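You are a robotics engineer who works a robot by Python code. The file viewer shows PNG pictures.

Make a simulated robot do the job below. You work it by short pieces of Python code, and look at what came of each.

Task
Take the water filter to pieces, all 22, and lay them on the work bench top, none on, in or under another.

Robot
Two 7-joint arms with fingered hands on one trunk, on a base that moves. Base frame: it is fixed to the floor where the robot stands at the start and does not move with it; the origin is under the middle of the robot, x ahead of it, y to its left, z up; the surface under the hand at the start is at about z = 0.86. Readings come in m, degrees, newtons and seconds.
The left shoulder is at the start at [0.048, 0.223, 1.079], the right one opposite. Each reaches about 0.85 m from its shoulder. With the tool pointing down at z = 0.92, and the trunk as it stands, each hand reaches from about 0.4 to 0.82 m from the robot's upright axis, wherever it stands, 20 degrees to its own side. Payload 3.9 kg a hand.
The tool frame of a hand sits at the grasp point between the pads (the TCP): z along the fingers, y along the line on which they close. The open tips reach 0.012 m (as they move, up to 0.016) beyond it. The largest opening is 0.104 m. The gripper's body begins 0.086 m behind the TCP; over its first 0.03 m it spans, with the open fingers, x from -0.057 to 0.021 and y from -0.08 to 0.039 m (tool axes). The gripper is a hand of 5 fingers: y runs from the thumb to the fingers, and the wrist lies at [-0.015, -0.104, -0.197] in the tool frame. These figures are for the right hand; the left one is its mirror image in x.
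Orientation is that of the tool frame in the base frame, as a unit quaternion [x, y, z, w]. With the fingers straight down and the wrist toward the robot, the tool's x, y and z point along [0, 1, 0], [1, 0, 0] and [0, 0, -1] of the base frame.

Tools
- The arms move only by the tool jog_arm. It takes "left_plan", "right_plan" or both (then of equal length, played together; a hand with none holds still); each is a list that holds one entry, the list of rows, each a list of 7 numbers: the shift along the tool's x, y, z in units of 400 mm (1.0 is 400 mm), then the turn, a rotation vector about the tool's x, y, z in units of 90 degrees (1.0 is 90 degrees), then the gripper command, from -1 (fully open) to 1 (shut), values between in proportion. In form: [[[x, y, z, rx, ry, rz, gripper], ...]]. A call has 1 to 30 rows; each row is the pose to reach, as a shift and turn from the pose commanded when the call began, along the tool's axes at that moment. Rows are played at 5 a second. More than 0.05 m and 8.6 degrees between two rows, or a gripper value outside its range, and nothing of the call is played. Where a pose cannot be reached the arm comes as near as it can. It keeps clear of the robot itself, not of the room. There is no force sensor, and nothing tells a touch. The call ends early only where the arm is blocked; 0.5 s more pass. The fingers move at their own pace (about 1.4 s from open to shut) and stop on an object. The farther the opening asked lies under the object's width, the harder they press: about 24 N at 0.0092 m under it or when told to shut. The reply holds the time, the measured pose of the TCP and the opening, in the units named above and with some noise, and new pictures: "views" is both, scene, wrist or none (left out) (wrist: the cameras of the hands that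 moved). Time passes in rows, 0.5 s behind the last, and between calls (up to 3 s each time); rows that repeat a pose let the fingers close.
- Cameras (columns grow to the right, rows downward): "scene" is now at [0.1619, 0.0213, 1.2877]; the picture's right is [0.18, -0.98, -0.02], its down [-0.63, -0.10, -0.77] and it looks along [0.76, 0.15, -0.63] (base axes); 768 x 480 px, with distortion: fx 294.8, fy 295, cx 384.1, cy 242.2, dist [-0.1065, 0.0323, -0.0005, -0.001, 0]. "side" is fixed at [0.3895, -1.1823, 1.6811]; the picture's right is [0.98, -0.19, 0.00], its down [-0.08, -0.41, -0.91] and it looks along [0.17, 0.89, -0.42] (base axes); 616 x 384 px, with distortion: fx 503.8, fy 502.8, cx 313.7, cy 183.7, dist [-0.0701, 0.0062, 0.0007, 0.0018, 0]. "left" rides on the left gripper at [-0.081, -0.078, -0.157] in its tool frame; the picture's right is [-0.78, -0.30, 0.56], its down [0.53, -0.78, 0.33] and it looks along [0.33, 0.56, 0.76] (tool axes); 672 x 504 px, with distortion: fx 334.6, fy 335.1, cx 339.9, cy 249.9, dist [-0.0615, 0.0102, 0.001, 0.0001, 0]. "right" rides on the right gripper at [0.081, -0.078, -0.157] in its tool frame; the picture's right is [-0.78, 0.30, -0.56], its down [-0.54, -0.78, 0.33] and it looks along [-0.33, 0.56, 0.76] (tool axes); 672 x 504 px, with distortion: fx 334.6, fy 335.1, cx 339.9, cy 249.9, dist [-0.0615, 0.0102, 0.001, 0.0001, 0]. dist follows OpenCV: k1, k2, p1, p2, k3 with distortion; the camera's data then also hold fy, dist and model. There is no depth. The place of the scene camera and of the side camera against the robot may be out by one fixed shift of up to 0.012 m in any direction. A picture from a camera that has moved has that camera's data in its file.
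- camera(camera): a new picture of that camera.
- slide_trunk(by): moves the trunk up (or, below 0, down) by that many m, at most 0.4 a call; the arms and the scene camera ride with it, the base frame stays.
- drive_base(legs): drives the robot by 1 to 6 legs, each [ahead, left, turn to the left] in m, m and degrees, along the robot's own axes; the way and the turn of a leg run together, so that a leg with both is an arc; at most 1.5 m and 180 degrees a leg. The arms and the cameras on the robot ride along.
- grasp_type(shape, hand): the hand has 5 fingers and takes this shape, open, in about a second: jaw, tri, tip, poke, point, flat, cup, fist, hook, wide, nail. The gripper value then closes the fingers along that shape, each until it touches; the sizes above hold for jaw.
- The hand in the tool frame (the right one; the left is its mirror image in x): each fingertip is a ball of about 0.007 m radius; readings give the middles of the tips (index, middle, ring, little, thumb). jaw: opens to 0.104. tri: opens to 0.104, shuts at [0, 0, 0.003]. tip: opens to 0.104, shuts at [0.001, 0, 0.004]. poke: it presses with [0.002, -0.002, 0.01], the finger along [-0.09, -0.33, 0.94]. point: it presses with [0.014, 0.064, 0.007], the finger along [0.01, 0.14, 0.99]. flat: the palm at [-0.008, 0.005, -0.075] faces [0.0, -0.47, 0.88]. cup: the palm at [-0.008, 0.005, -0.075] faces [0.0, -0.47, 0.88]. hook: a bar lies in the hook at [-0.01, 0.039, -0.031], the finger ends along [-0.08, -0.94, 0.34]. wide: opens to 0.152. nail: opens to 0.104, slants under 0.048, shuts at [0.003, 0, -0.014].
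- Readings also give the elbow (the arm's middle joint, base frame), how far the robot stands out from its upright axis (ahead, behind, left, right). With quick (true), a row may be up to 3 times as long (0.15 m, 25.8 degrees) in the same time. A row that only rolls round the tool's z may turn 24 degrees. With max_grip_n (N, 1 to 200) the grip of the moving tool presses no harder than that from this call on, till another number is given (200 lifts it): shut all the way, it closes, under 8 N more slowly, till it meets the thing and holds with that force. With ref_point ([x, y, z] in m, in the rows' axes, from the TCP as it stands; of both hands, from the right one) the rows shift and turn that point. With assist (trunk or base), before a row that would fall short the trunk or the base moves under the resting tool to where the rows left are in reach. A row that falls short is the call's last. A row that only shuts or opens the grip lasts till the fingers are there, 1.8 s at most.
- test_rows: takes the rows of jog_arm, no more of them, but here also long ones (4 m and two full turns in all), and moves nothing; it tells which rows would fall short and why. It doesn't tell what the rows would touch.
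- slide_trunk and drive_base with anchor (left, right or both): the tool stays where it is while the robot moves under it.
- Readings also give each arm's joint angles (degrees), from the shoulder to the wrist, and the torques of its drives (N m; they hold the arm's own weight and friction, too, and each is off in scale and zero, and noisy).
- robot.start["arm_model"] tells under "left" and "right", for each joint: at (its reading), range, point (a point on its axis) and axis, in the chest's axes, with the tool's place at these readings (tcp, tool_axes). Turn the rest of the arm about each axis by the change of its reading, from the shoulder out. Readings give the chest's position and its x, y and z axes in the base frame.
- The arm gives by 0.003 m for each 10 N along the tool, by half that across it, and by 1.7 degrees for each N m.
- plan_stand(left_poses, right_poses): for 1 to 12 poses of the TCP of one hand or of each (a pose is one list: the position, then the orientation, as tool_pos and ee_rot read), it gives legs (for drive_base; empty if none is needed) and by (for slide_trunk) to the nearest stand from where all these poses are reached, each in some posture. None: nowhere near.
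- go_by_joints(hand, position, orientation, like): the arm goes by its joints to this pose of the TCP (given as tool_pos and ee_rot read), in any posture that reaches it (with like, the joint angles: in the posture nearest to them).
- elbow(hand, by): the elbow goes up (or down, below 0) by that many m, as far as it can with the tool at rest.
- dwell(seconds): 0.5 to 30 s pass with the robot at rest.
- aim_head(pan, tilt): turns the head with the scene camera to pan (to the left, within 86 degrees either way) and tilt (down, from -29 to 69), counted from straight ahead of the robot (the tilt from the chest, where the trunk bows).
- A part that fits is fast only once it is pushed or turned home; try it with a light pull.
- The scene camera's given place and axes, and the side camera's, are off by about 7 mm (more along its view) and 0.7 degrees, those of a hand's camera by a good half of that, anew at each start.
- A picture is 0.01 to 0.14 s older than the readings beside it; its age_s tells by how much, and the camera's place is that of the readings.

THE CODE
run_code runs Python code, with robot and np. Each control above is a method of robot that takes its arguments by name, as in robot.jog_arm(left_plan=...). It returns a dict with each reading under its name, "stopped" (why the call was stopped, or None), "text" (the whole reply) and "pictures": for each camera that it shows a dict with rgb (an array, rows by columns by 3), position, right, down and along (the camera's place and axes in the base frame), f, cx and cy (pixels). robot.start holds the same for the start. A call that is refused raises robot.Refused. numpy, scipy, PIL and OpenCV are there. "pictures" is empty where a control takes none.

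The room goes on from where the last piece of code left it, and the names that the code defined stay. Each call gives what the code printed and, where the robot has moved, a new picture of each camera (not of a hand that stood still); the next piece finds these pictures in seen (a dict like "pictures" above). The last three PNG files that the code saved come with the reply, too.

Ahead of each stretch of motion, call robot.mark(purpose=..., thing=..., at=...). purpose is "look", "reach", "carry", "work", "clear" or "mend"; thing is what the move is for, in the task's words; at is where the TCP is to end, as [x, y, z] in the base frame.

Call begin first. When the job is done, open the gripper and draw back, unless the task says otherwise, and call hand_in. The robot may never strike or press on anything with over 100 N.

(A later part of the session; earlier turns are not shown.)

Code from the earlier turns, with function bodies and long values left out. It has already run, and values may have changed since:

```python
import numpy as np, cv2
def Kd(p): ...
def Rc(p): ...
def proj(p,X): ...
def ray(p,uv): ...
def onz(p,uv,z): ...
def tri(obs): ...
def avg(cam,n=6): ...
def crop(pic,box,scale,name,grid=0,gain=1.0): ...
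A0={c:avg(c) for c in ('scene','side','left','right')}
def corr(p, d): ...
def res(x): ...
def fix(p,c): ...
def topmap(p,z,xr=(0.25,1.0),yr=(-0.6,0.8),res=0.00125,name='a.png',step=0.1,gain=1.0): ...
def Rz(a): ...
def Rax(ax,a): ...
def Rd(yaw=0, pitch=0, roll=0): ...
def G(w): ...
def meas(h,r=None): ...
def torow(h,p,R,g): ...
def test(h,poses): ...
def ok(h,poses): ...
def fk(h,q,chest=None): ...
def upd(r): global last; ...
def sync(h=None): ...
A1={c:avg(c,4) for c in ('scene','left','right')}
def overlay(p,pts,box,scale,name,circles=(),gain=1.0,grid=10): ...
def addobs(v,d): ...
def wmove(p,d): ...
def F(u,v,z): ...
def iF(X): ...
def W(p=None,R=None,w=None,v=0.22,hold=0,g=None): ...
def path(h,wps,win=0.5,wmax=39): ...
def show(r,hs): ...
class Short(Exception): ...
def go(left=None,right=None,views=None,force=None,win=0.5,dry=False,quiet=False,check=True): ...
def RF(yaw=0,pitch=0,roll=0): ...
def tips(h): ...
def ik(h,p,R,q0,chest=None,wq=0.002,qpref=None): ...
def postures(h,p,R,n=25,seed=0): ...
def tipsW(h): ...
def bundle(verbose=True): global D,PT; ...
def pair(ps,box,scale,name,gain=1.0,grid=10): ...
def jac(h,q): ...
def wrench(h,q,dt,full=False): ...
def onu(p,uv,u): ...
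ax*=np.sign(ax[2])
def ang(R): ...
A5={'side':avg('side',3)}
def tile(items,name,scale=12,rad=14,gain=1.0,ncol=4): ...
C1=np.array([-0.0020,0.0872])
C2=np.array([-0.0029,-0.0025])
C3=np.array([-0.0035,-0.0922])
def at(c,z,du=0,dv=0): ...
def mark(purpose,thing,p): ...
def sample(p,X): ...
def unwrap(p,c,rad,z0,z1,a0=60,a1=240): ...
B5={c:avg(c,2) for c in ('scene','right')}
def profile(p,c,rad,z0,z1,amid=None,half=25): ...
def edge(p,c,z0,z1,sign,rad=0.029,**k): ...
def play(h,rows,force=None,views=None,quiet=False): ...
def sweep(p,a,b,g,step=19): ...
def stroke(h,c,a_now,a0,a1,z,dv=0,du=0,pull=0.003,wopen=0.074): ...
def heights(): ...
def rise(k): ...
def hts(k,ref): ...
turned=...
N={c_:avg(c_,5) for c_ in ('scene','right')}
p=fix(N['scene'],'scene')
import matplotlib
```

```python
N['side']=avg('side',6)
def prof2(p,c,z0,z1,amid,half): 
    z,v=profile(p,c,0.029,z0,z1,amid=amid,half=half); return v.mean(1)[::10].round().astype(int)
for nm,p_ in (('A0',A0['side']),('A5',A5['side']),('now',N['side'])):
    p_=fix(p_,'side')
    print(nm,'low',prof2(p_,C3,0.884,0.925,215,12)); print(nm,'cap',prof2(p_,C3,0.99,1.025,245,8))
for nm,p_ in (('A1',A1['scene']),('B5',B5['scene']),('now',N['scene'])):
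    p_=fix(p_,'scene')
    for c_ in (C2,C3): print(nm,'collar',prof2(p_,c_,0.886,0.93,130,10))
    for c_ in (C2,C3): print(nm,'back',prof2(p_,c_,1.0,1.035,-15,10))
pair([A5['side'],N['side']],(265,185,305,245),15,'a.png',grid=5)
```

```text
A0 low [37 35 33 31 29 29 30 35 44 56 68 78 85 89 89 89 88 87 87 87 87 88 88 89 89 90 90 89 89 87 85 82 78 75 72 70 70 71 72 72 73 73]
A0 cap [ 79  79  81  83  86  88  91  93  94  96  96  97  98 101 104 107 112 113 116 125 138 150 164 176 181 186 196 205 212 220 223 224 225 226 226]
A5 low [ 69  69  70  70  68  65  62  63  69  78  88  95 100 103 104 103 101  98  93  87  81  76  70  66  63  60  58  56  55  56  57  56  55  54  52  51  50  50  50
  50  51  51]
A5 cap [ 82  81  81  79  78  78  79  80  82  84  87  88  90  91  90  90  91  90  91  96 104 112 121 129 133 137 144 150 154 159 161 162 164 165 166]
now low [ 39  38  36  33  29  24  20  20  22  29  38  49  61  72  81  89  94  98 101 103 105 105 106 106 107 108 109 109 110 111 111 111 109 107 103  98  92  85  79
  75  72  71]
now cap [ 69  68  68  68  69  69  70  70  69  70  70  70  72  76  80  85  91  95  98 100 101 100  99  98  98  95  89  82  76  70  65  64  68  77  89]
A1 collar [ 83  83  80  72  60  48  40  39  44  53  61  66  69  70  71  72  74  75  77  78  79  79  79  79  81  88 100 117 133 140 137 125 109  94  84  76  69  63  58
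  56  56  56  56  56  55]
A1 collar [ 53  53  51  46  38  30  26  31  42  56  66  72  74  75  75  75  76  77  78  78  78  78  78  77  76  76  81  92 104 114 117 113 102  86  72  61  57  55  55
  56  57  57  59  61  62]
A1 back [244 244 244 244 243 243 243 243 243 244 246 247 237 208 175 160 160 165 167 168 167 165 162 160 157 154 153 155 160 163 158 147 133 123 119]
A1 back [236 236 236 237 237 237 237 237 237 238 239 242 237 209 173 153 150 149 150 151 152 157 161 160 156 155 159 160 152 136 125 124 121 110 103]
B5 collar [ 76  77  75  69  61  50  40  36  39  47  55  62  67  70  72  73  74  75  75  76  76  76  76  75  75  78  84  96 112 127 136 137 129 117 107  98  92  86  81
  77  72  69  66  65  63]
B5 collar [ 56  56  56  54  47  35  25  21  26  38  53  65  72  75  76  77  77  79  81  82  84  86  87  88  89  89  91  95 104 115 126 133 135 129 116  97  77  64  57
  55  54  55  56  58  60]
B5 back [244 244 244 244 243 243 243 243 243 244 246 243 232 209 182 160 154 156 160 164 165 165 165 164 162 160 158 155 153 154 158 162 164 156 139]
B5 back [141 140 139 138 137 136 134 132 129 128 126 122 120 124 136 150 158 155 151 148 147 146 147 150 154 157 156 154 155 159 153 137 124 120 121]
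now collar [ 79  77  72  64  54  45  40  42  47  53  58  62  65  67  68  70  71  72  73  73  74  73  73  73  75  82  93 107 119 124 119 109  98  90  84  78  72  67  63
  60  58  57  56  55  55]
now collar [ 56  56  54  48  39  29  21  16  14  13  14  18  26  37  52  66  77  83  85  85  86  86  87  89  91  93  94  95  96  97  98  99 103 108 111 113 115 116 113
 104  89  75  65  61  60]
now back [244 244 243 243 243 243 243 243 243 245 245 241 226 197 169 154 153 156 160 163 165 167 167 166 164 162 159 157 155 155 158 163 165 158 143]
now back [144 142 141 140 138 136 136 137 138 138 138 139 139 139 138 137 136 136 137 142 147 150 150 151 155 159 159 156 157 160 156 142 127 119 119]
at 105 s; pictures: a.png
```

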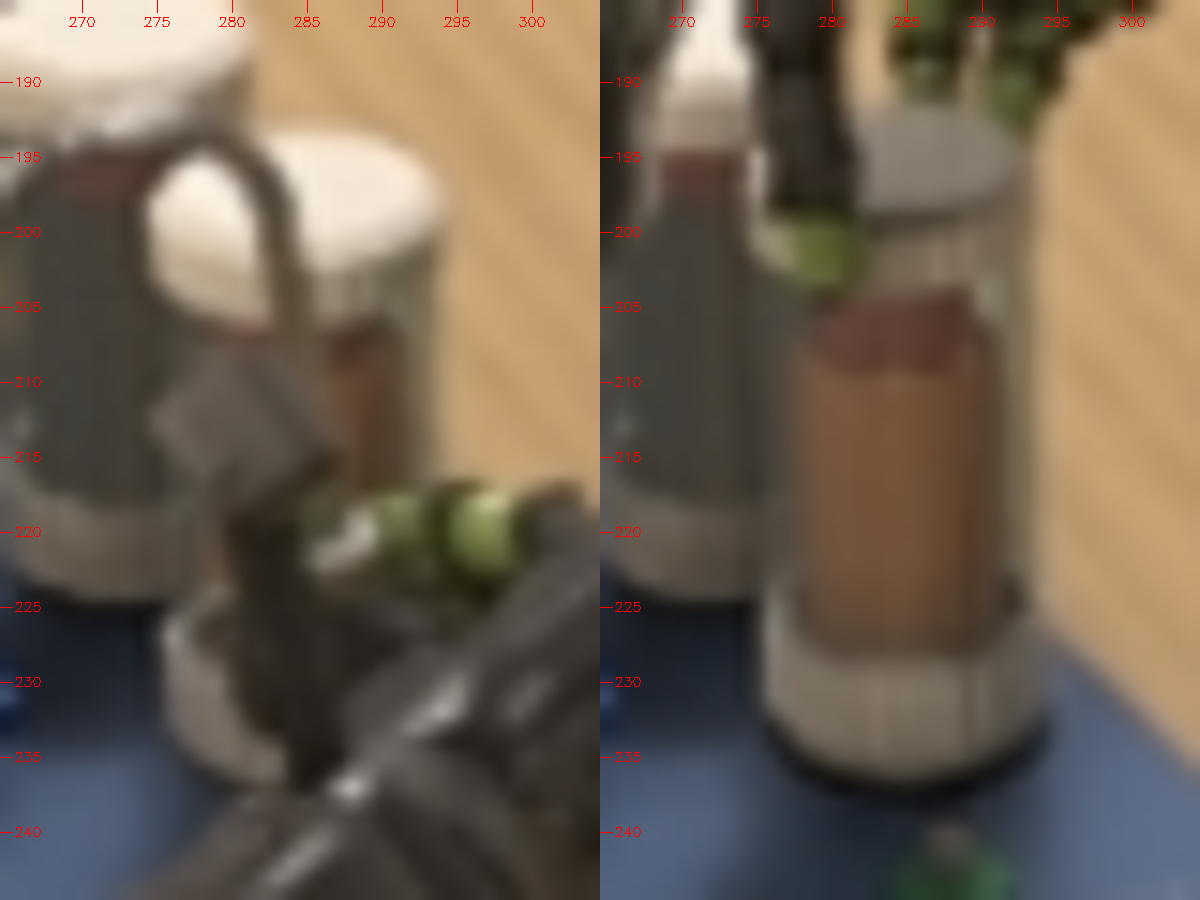

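```python
def hts(k,ref,lo=0.0):
    p=fix(avg('scene',3),'scene')
    return 1000*(edge(p,k,0.996+lo,1.008+lo,1,amid=165,half=12)-0.9995),p
for i in range(2):
    r=stroke('right',C3,40,-55,40,1.017+0.0007*i,dv=-0.0005,du=-0.001,pull=0.006); turned+=95
    z,p=hts(C3,C2,0.006); print('turned',turned,'rise',round(z,1))
    if r['right_joint torques'][0]<25.5 or z>turned/360*2.5+2: break
crop(p,(420,185,560,335),6,'a.png')
```

```text
t111.1 right F [-0.0059 -0.0905  1.0257] err mm [-1.4  2.2  2.7] deg [ 0.2 -0.2  0.1] w 0.0465 q [114.3, 37.7, -91.4, 91.3, -84.4, 62.5, -166.0] tq [21.83, -1.56, 6.39, -0.67, -0.22, -1.25, 0.13]
closed at 1.0183 0.0484 rise mm 7.4
turned 1084 rise 11.8
at 111 s; pictures: scene, right, side, a.png
```

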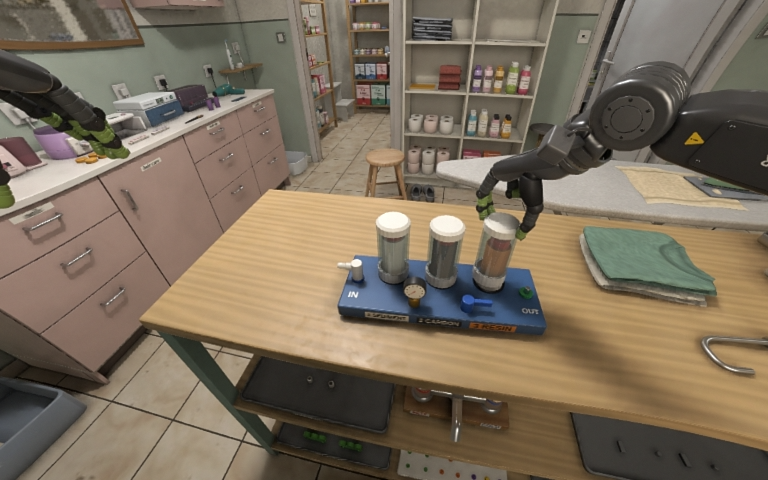

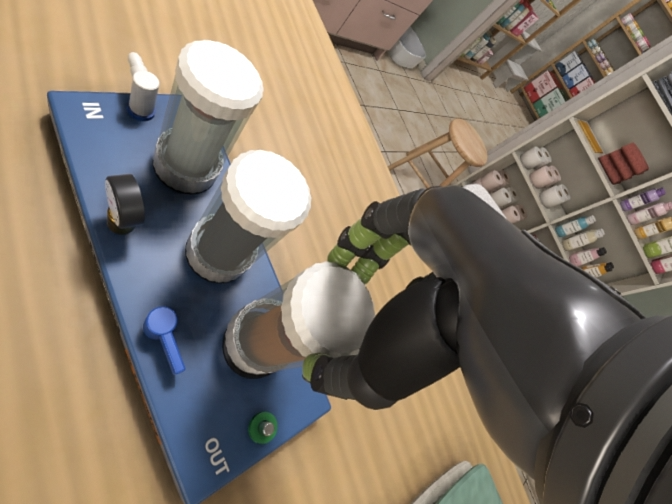

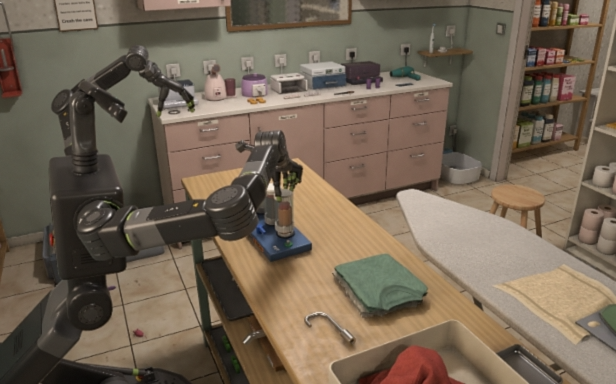

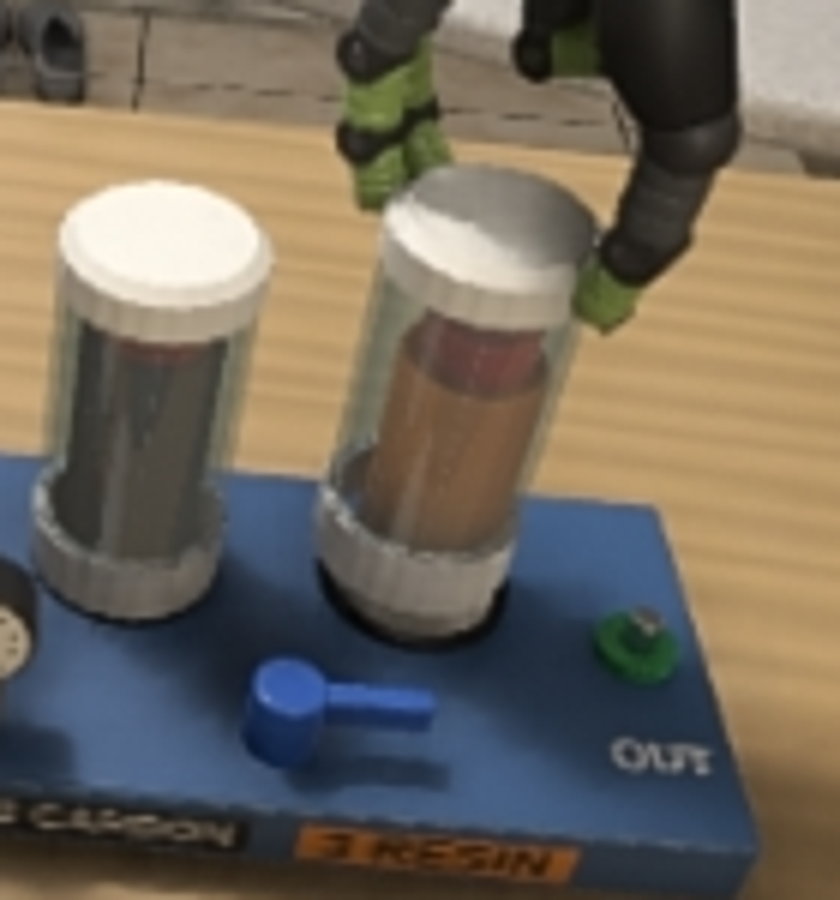

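```python
ZT=0.8585
mark('carry','housing of column 3',F(0.16,-0.23,0.977))
wp=[W(at(C3,1.04,0,-0.002),RF(36),v=0.06),W(at(C3,1.15,0,-0.001),RF(15),v=0.11)]
print(go(right=wp+[W(F(0.10,-0.19,1.15),RF(5)),W(F(0.16,-0.23,1.03),RF(0)),W(F(0.16,-0.23,0.977),v=0.06)],dry=True))
r=go(right=wp)
B={c_:avg(c_,3) for c_ in ('scene','right','side')}
crop(B['scene'],(450,90,570,335),4.5,'a.png',10,1.2)
crop(B['right'],(150,200,400,450),4.5,'b.png',10,1.2)
```

```text
20 rows; ok
True
t113.7 right F [-0.0038 -0.0933  1.1506] err mm [-0.3 -0.1  0.6] deg [-0.   0.2 -0.2] w 0.0465 q [130.1, 29.6, -92.4, 82.0, -85.4, 78.2, -141.8] tq [22.2, -1.29, 5.36, -1.93, -0.6, -0.89, 0.05]
at 114 s; pictures: scene, right, side, a.png, b.png
```

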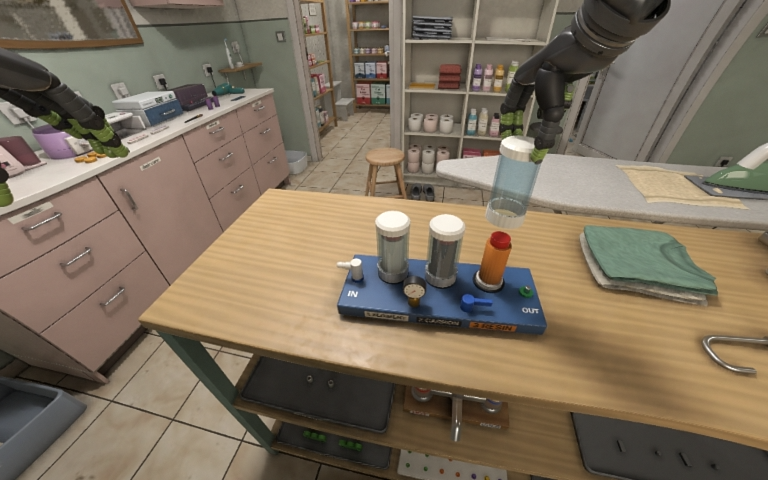

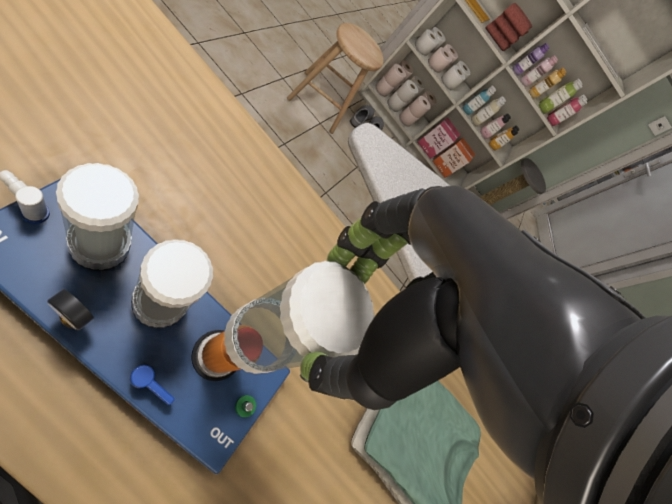

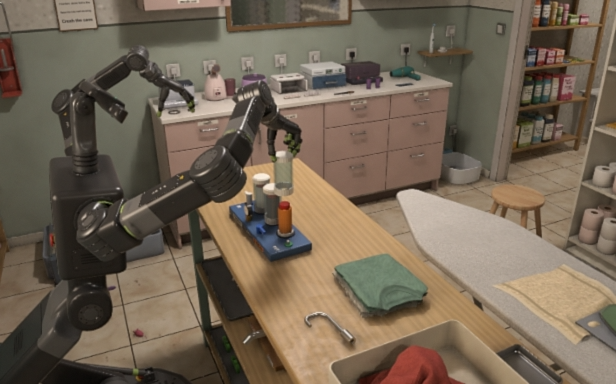

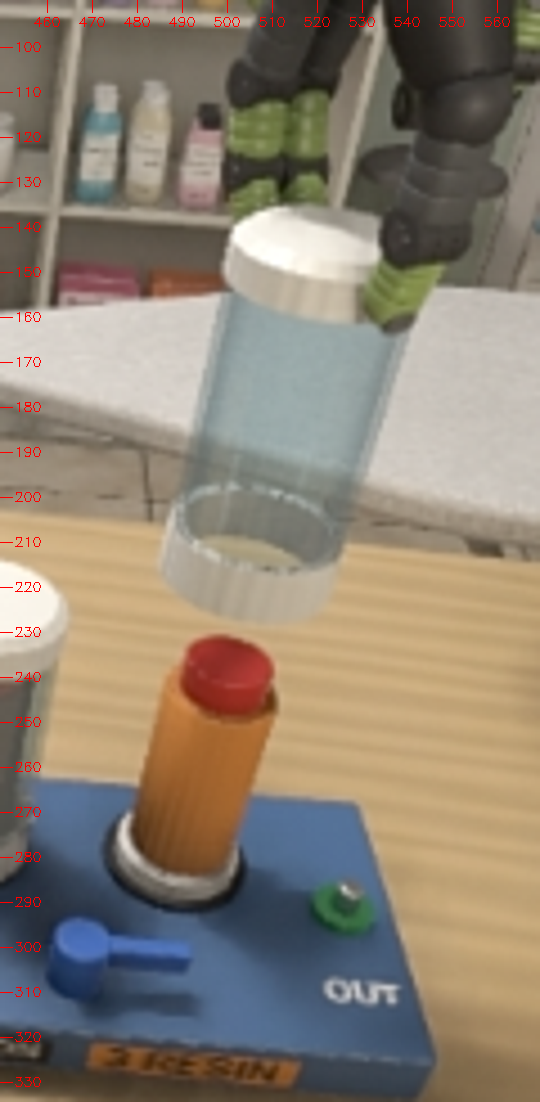

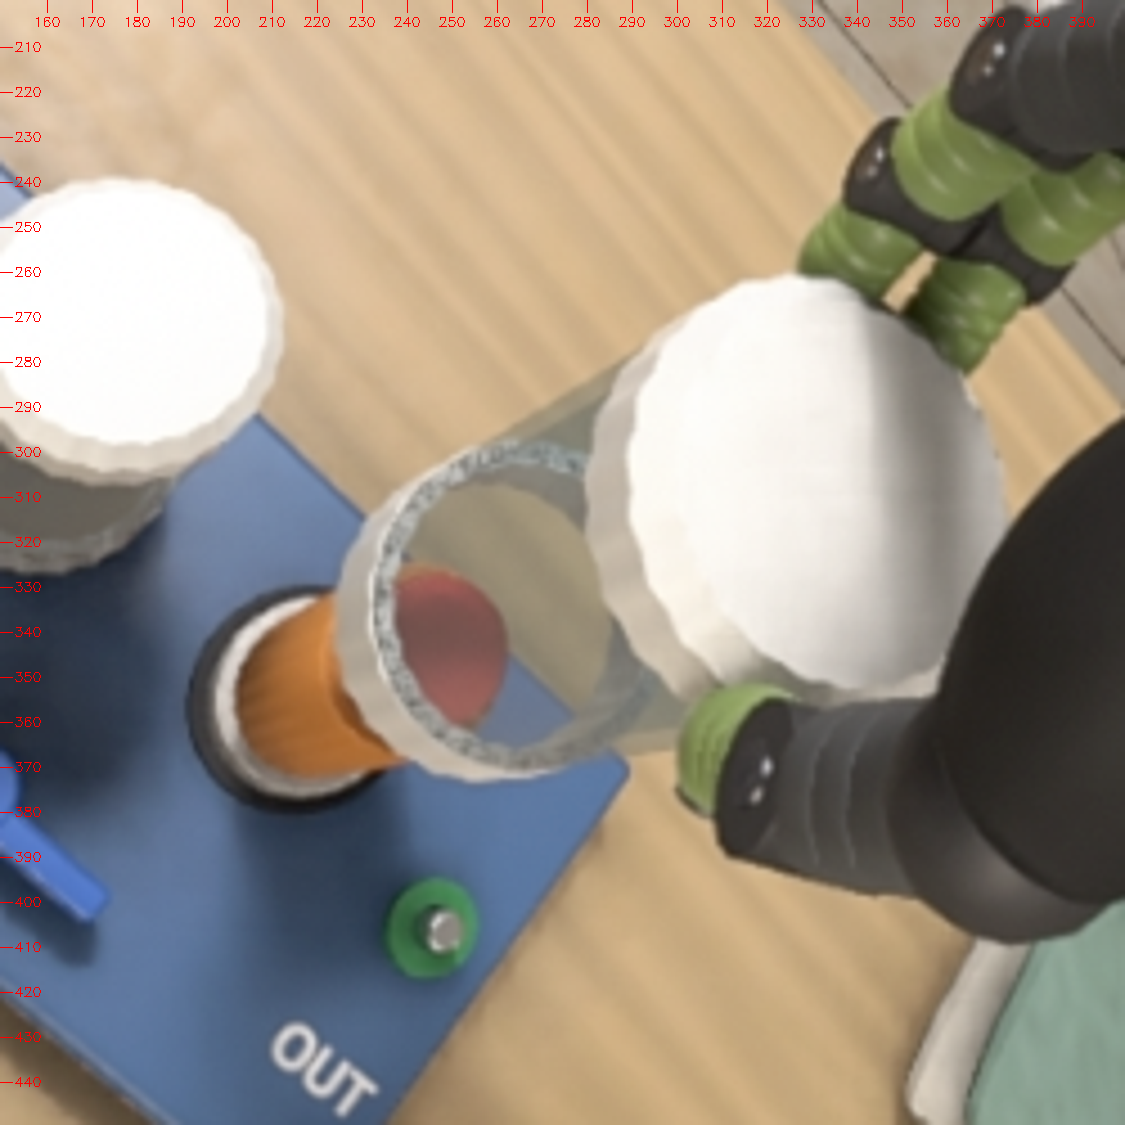

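```python
r=go(right=[W(F(0.08,-0.18,1.135),RF(7)),W(F(0.16,-0.23,1.02),RF(0)),W(F(0.16,-0.23,0.977),v=0.05)])
B1={c_:avg(c_,3) for c_ in ('scene','side')}
sc=fix(B1['scene'],'scene')
circ=[(at(C3,0.8905),0.029),(at(C3,0.903),0.024),(at(C3,0.985),0.019),(at(C3,0.998),0.015)]
overlay(sc,[],(460,195,580,315),9,'a.png',circ,1.3)
crop(B1['side'],(265,185,345,260),13,'b.png',5,1.3)
```

```text
t116.7 right F [ 0.1587 -0.2301  0.9781] err mm [-1.3 -0.1  1.1] deg [ 0.1 -0.1  0. ] w 0.0466 q [108.6, 26.2, -97.9, 50.4, -95.0, 60.5, -154.7] tq [25.88, -0.48, 4.76, -0.64, -0.28, -0.67, 0.0]
at 117 s; pictures: scene, right, side, a.png, b.png
```

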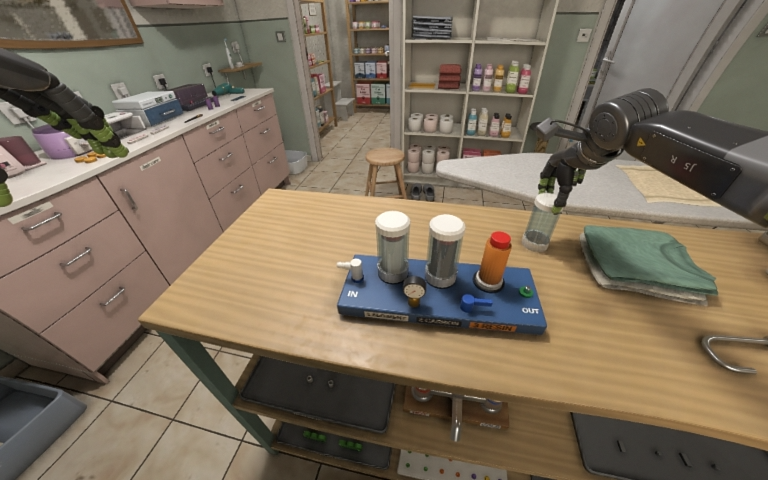

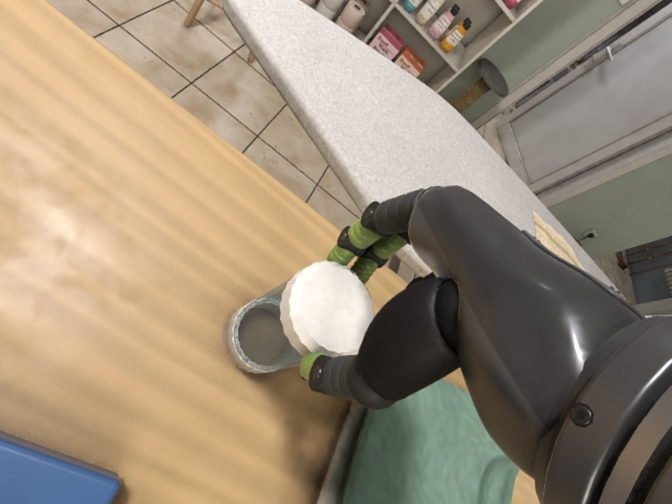

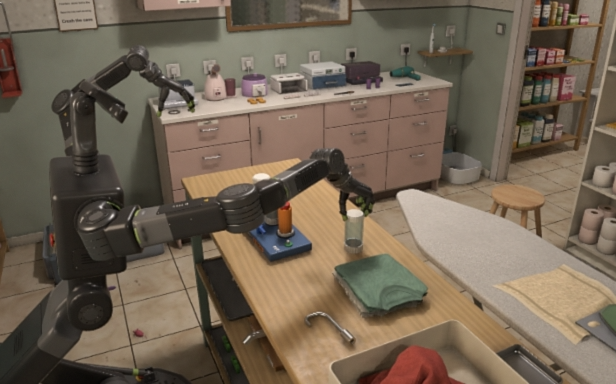

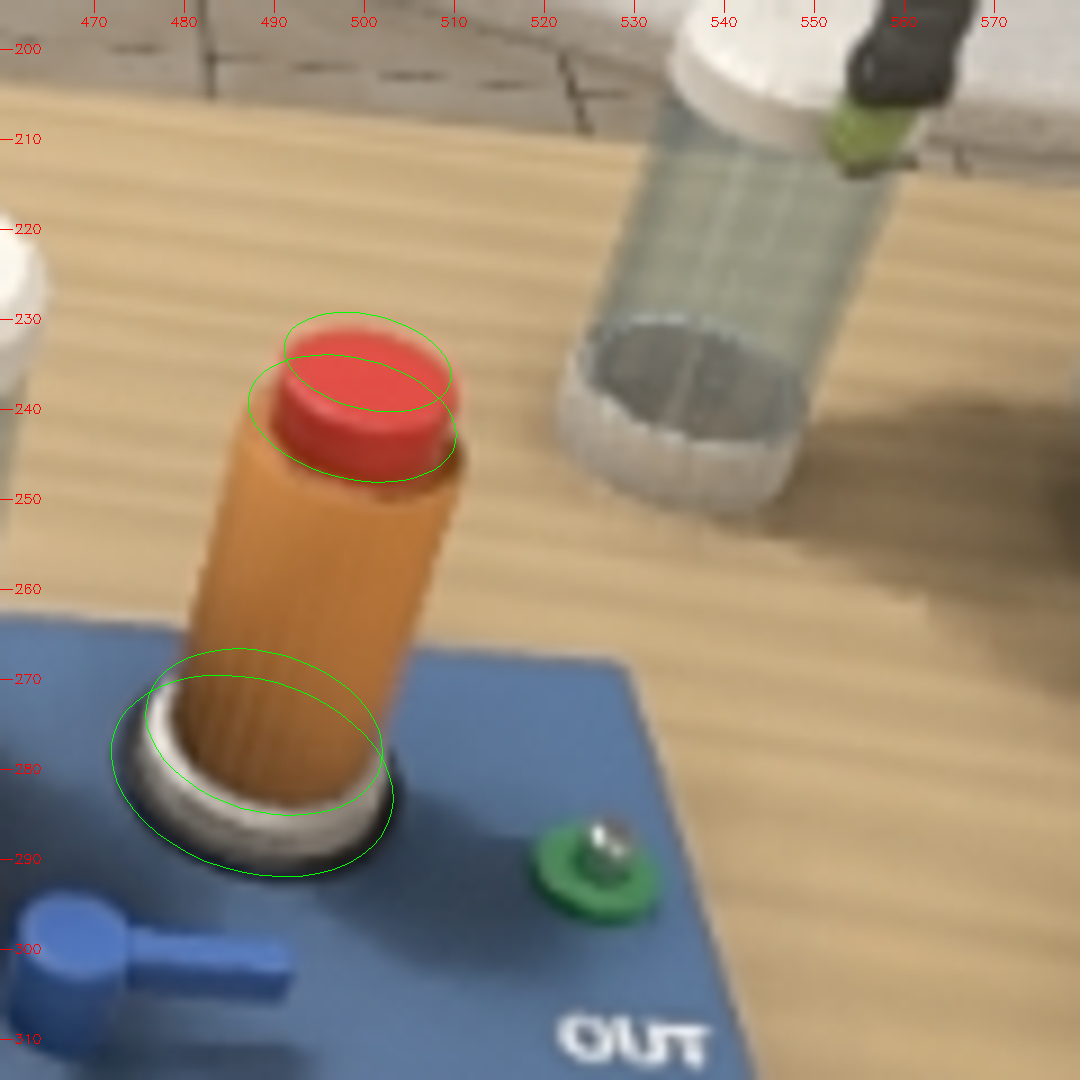

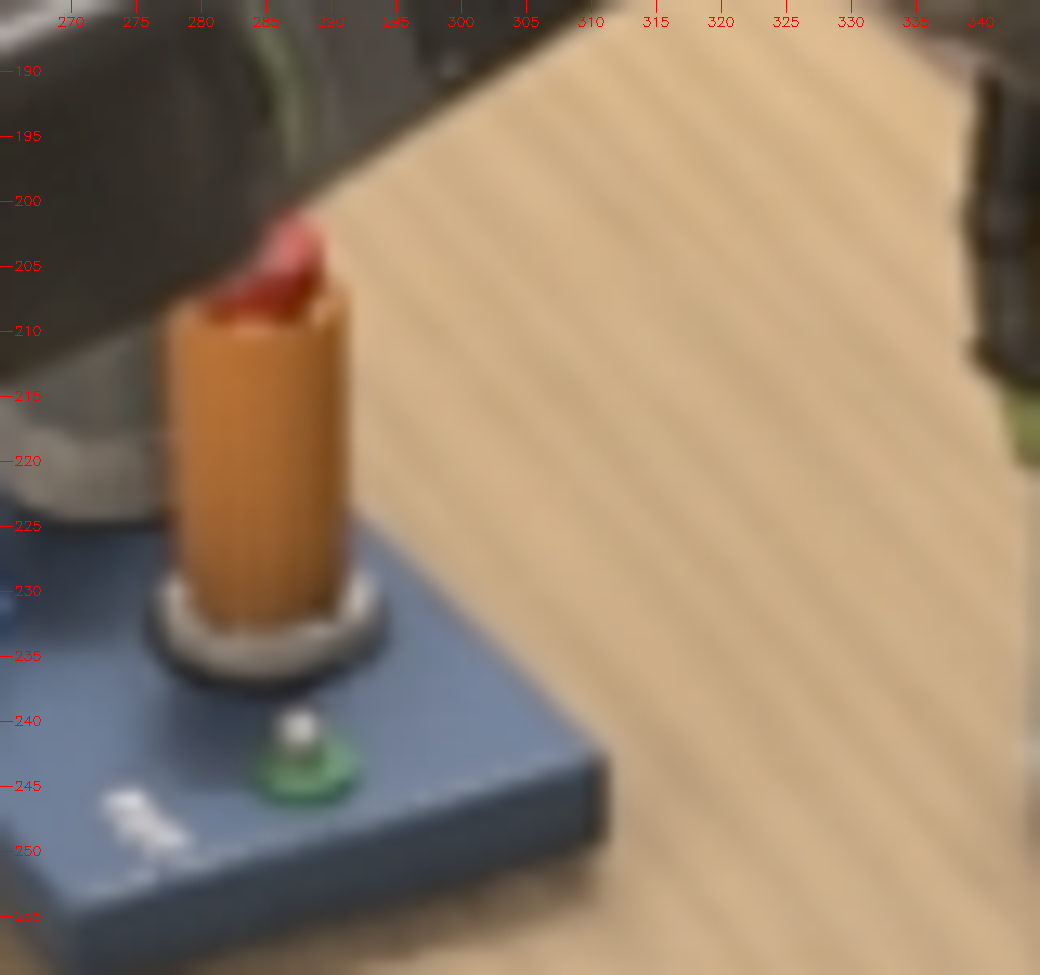

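```python
mark('clear','housing of column 3',F(0.155,-0.225,1.03))
r=go(right=[W(w=0.078,hold=0.5),W(F(0.155,-0.225,1.035),v=0.12)],quiet=True)
mark('reach','red end cap of cartridge 3',at(C3,0.994))
r=go(right=[W(at(C3,1.05,0.01,-0.012),w=0.052),W(at(C3,1.018,0,-0.001),v=0.08)])
B={c_:avg(c_,3) for c_ in ('scene','right')}
circ=[(at(C3,0.8905),0.029),(at(C3,0.90),0.0245),(at(C3,0.982),0.0205),(at(C3,0.994),0.0155)]
overlay(fix(B['right'],'right'),list(tipsW('right')[[0,1,4]]),(200,220,400,420),5.5,'a.png',circ)
overlay(fix(B['scene'],'scene'),[],(460,195,580,315),9,'b.png',circ,1.3)
```

```text
t121.9 right F [-0.0029 -0.0924  1.0181] err mm [0.6 0.8 0.1] deg [0.1 0.1 0. ] w 0.0526 q [122.8, 31.4, -101.3, 97.4, -101.5, 73.3, -112.9] tq [20.97, -1.25, 6.14, -1.05, -0.69, -0.5, -0.04]
at 122 s; pictures: scene, right, side, a.png, b.png
```

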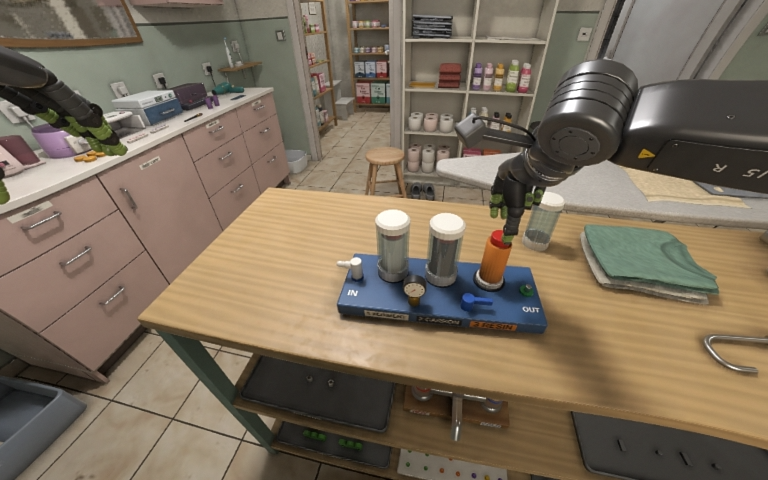

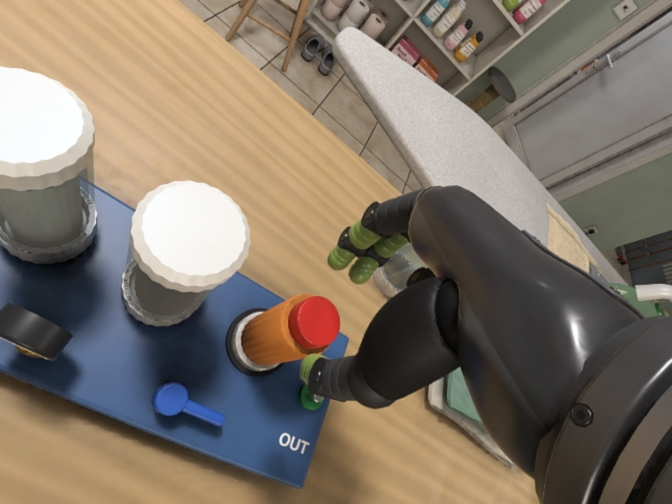

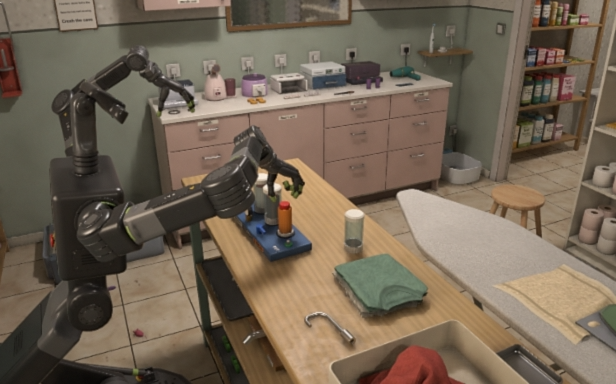

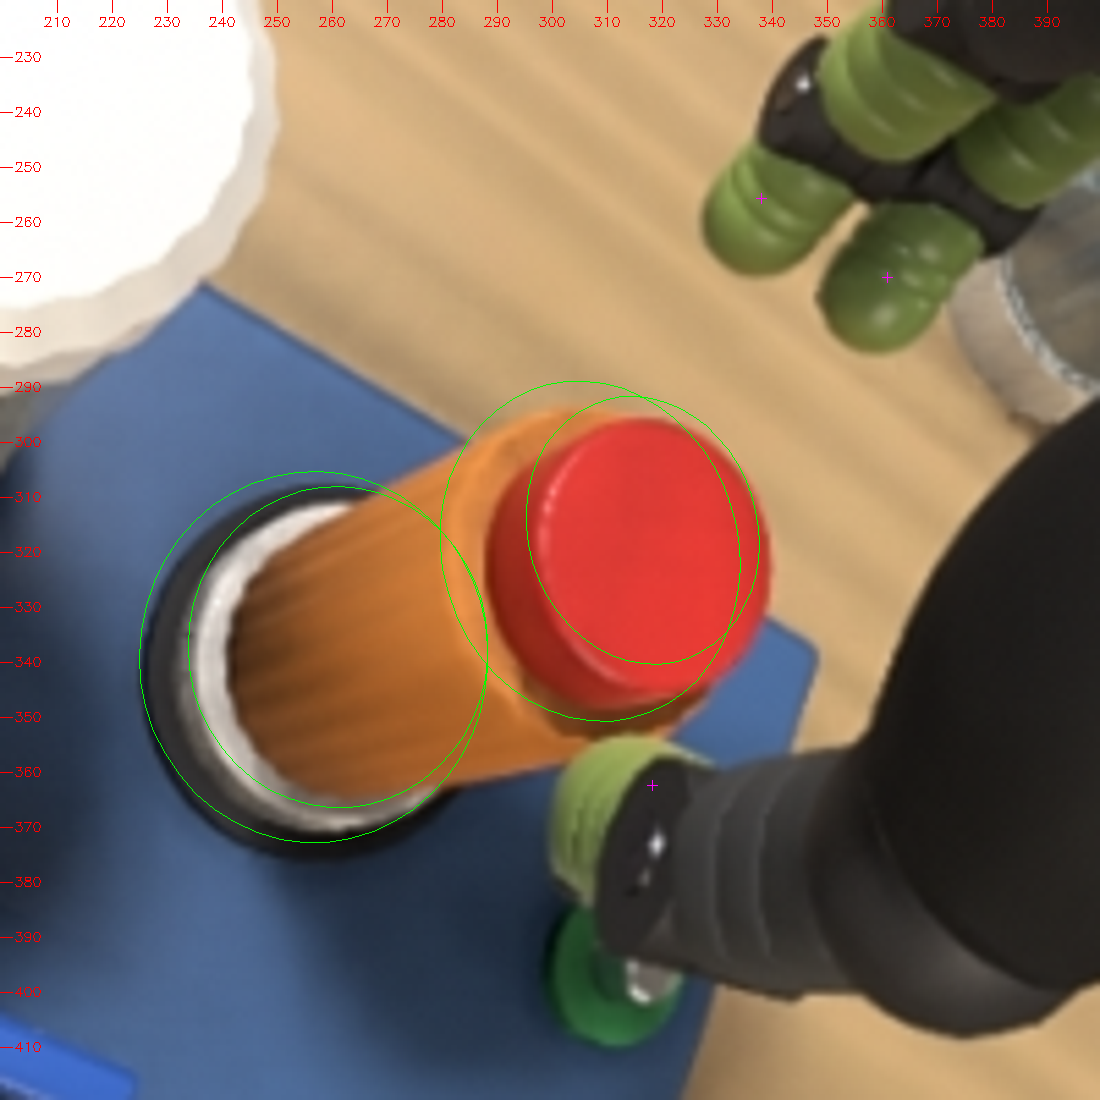

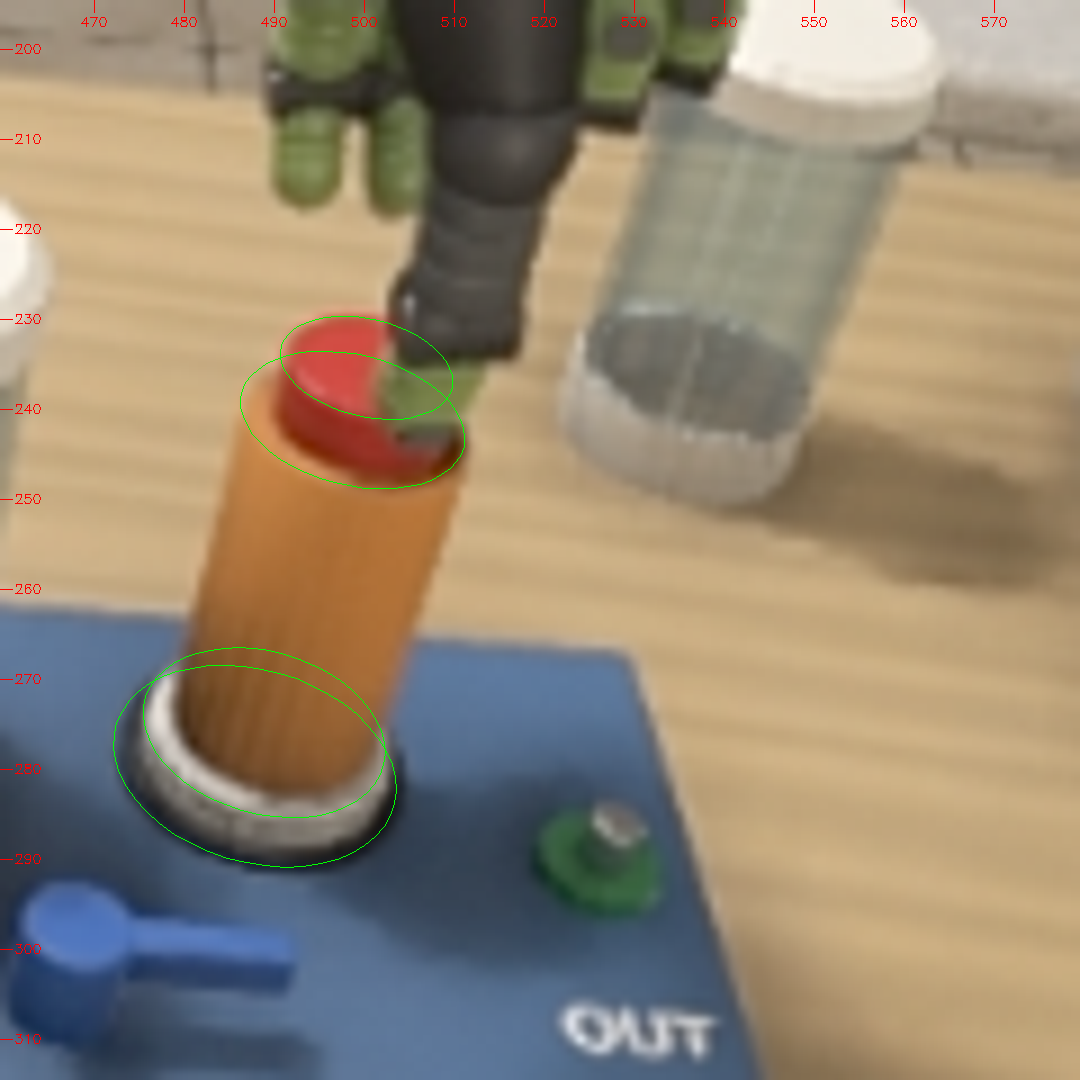

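```python
C3=np.array([-0.0048,-0.0937]); C2=np.array([-0.0040,-0.0035]); C1=np.array([-0.003,0.0865])
r=go(right=[W(at(C3,0.9935),v=0.06)],quiet=True)
r=play('right',[(at(C3,0.9935),RF(0),1.0)],force=16); t1=np.array(r['right_joint torques']); print(r['right_fingertips'])
mark('work','red end cap of cartridge 3',at(C3,1.002))
r=go(right=[W(at(C3,1.0025),v=0.02)])
print(wrench('right',r['right_joint angles'],np.array(r['right_joint torques'])-t1))
B1={c_:avg(c_,2) for c_ in ('scene','right')}
pair([B['scene'],B1['scene']],(465,205,535,305),9,'a.png')
pair([B['right'],B1['right']],(200,220,400,420),3.4,'b.png',grid=20)
```

```text
t124.8 right F [-0.0066 -0.0935  0.9948] err mm [-1.8  0.2  1.3] deg [0.1 0.1 0. ] w 0.0253 q [120.9, 32.2, -102.4, 99.7, -104.2, 71.9, -110.7] tq [20.74, -0.96, 6.18, -0.71, -0.74, -0.44, 0.1]
[[0.0088, 0.0186, 0.0032], [-0.0072, 0.0205, 0.0052], [-0.0248, -0.0068, -0.0584], [-0.0362, -0.0079, -0.0638], [-0.0001, -0.0199, 0.0035]]
t126.3 right F [-0.0066 -0.0926  1.0029] err mm [-1.8  1.1  0.4] deg [0.1 0.1 0. ] w 0.0244 q [121.4, 32.2, -101.9, 99.2, -103.4, 72.4, -111.5] tq [22.02, -0.59, 6.41, -0.99, -0.68, -0.4, 0.03]
(array([-0.9, -1. ,  2.2]), array([-0.24,  0.11,  0.31,  0.06, -0.18,  0.12,  0.04]))
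at 126 s; pictures: scene, right, side, a.png, b.png
```

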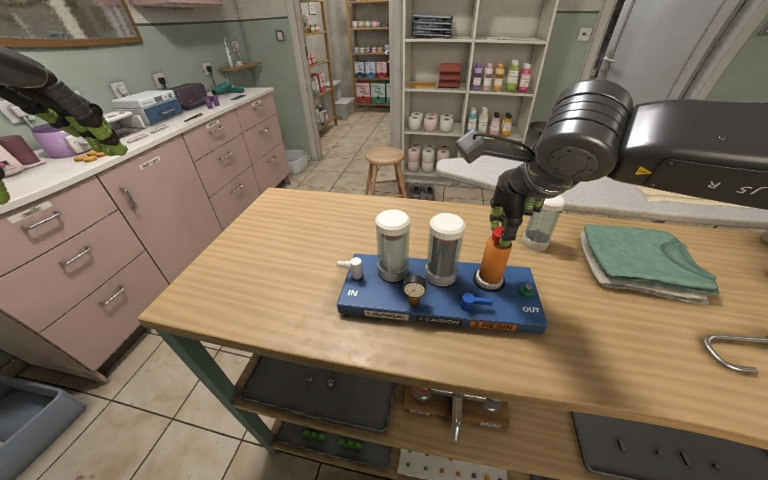

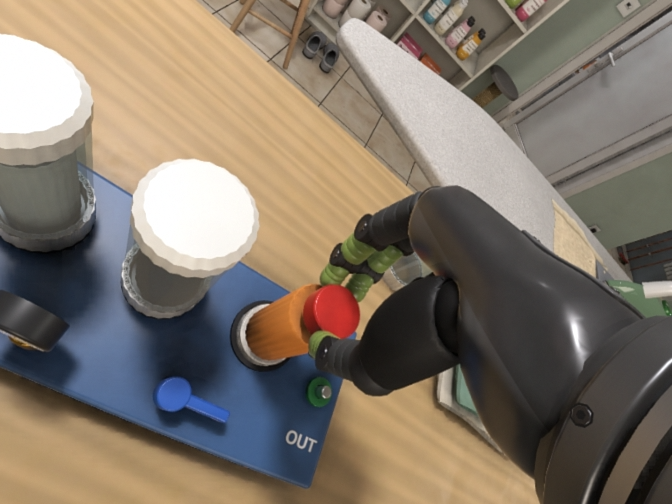

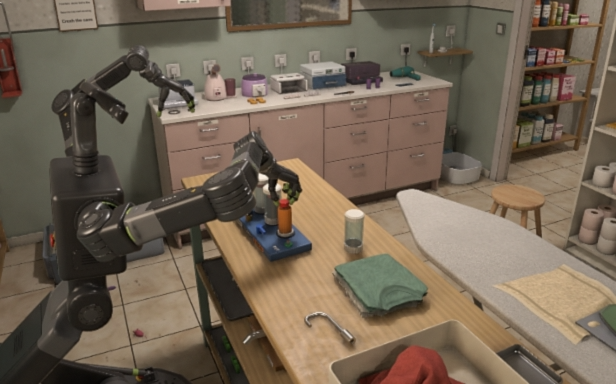

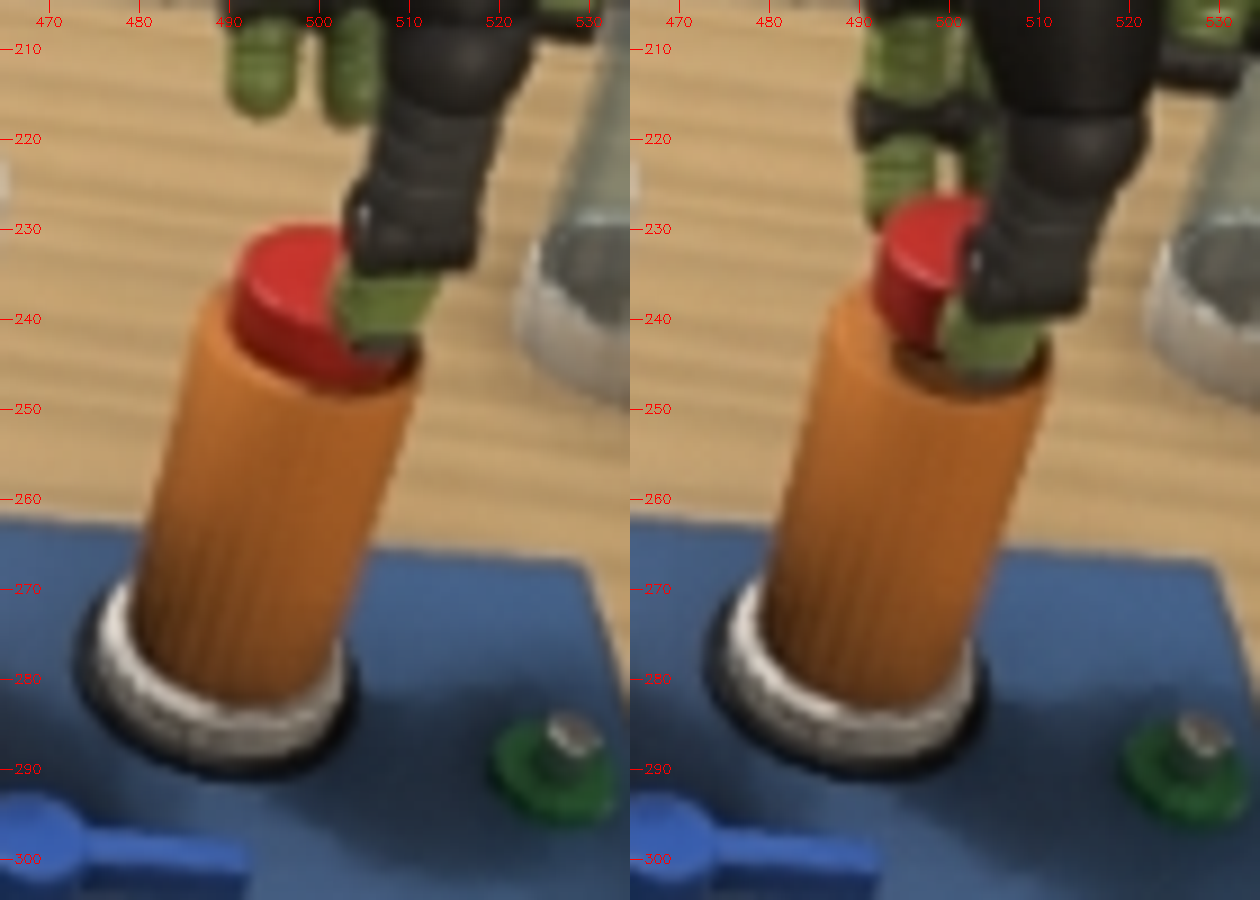

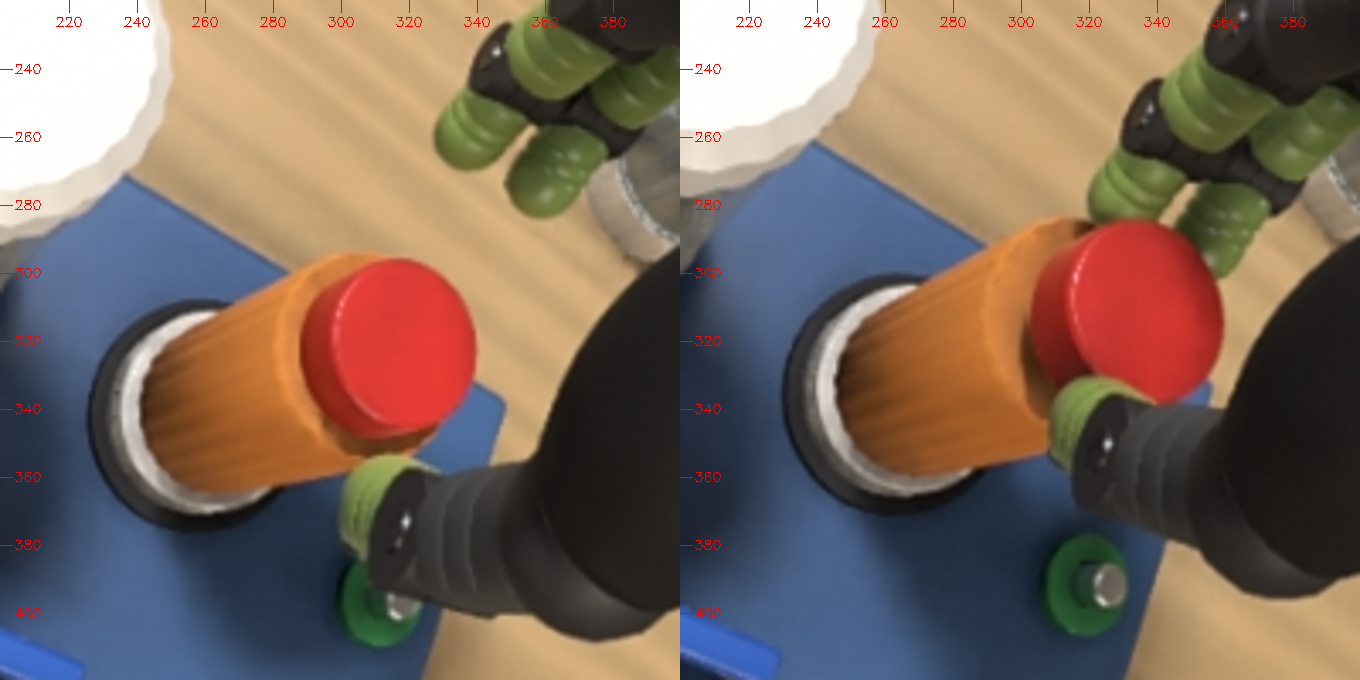

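```python
mark('carry','red end cap of cartridge 3',F(-0.02,-0.37,0.872))
r=go(right=[W(at(C3,1.04),v=0.08)])
B2={c_:avg(c_,3) for c_ in ('scene','right','side')}
crop(B2['scene'],(465,190,545,305),10,'a.png',10,1.2)
crop(B2['right'],(200,240,380,420),6,'b.png',10,1.2)
crop(B2['side'],(265,175,315,250),14,'c.png',5,1.2)
```

```text
t127.6 right F [-0.0072 -0.0945  1.0409] err mm [-2.4 -0.8  0.9] deg [0.1 0.1 0. ] w 0.0243 q [124.3, 31.6, -99.4, 96.4, -99.4, 75.4, -114.9] tq [21.7, -0.18, 6.57, -1.7, -0.69, -0.39, 0.05]
at 128 s; pictures: scene, right, side, a.png, b.png, c.png
```

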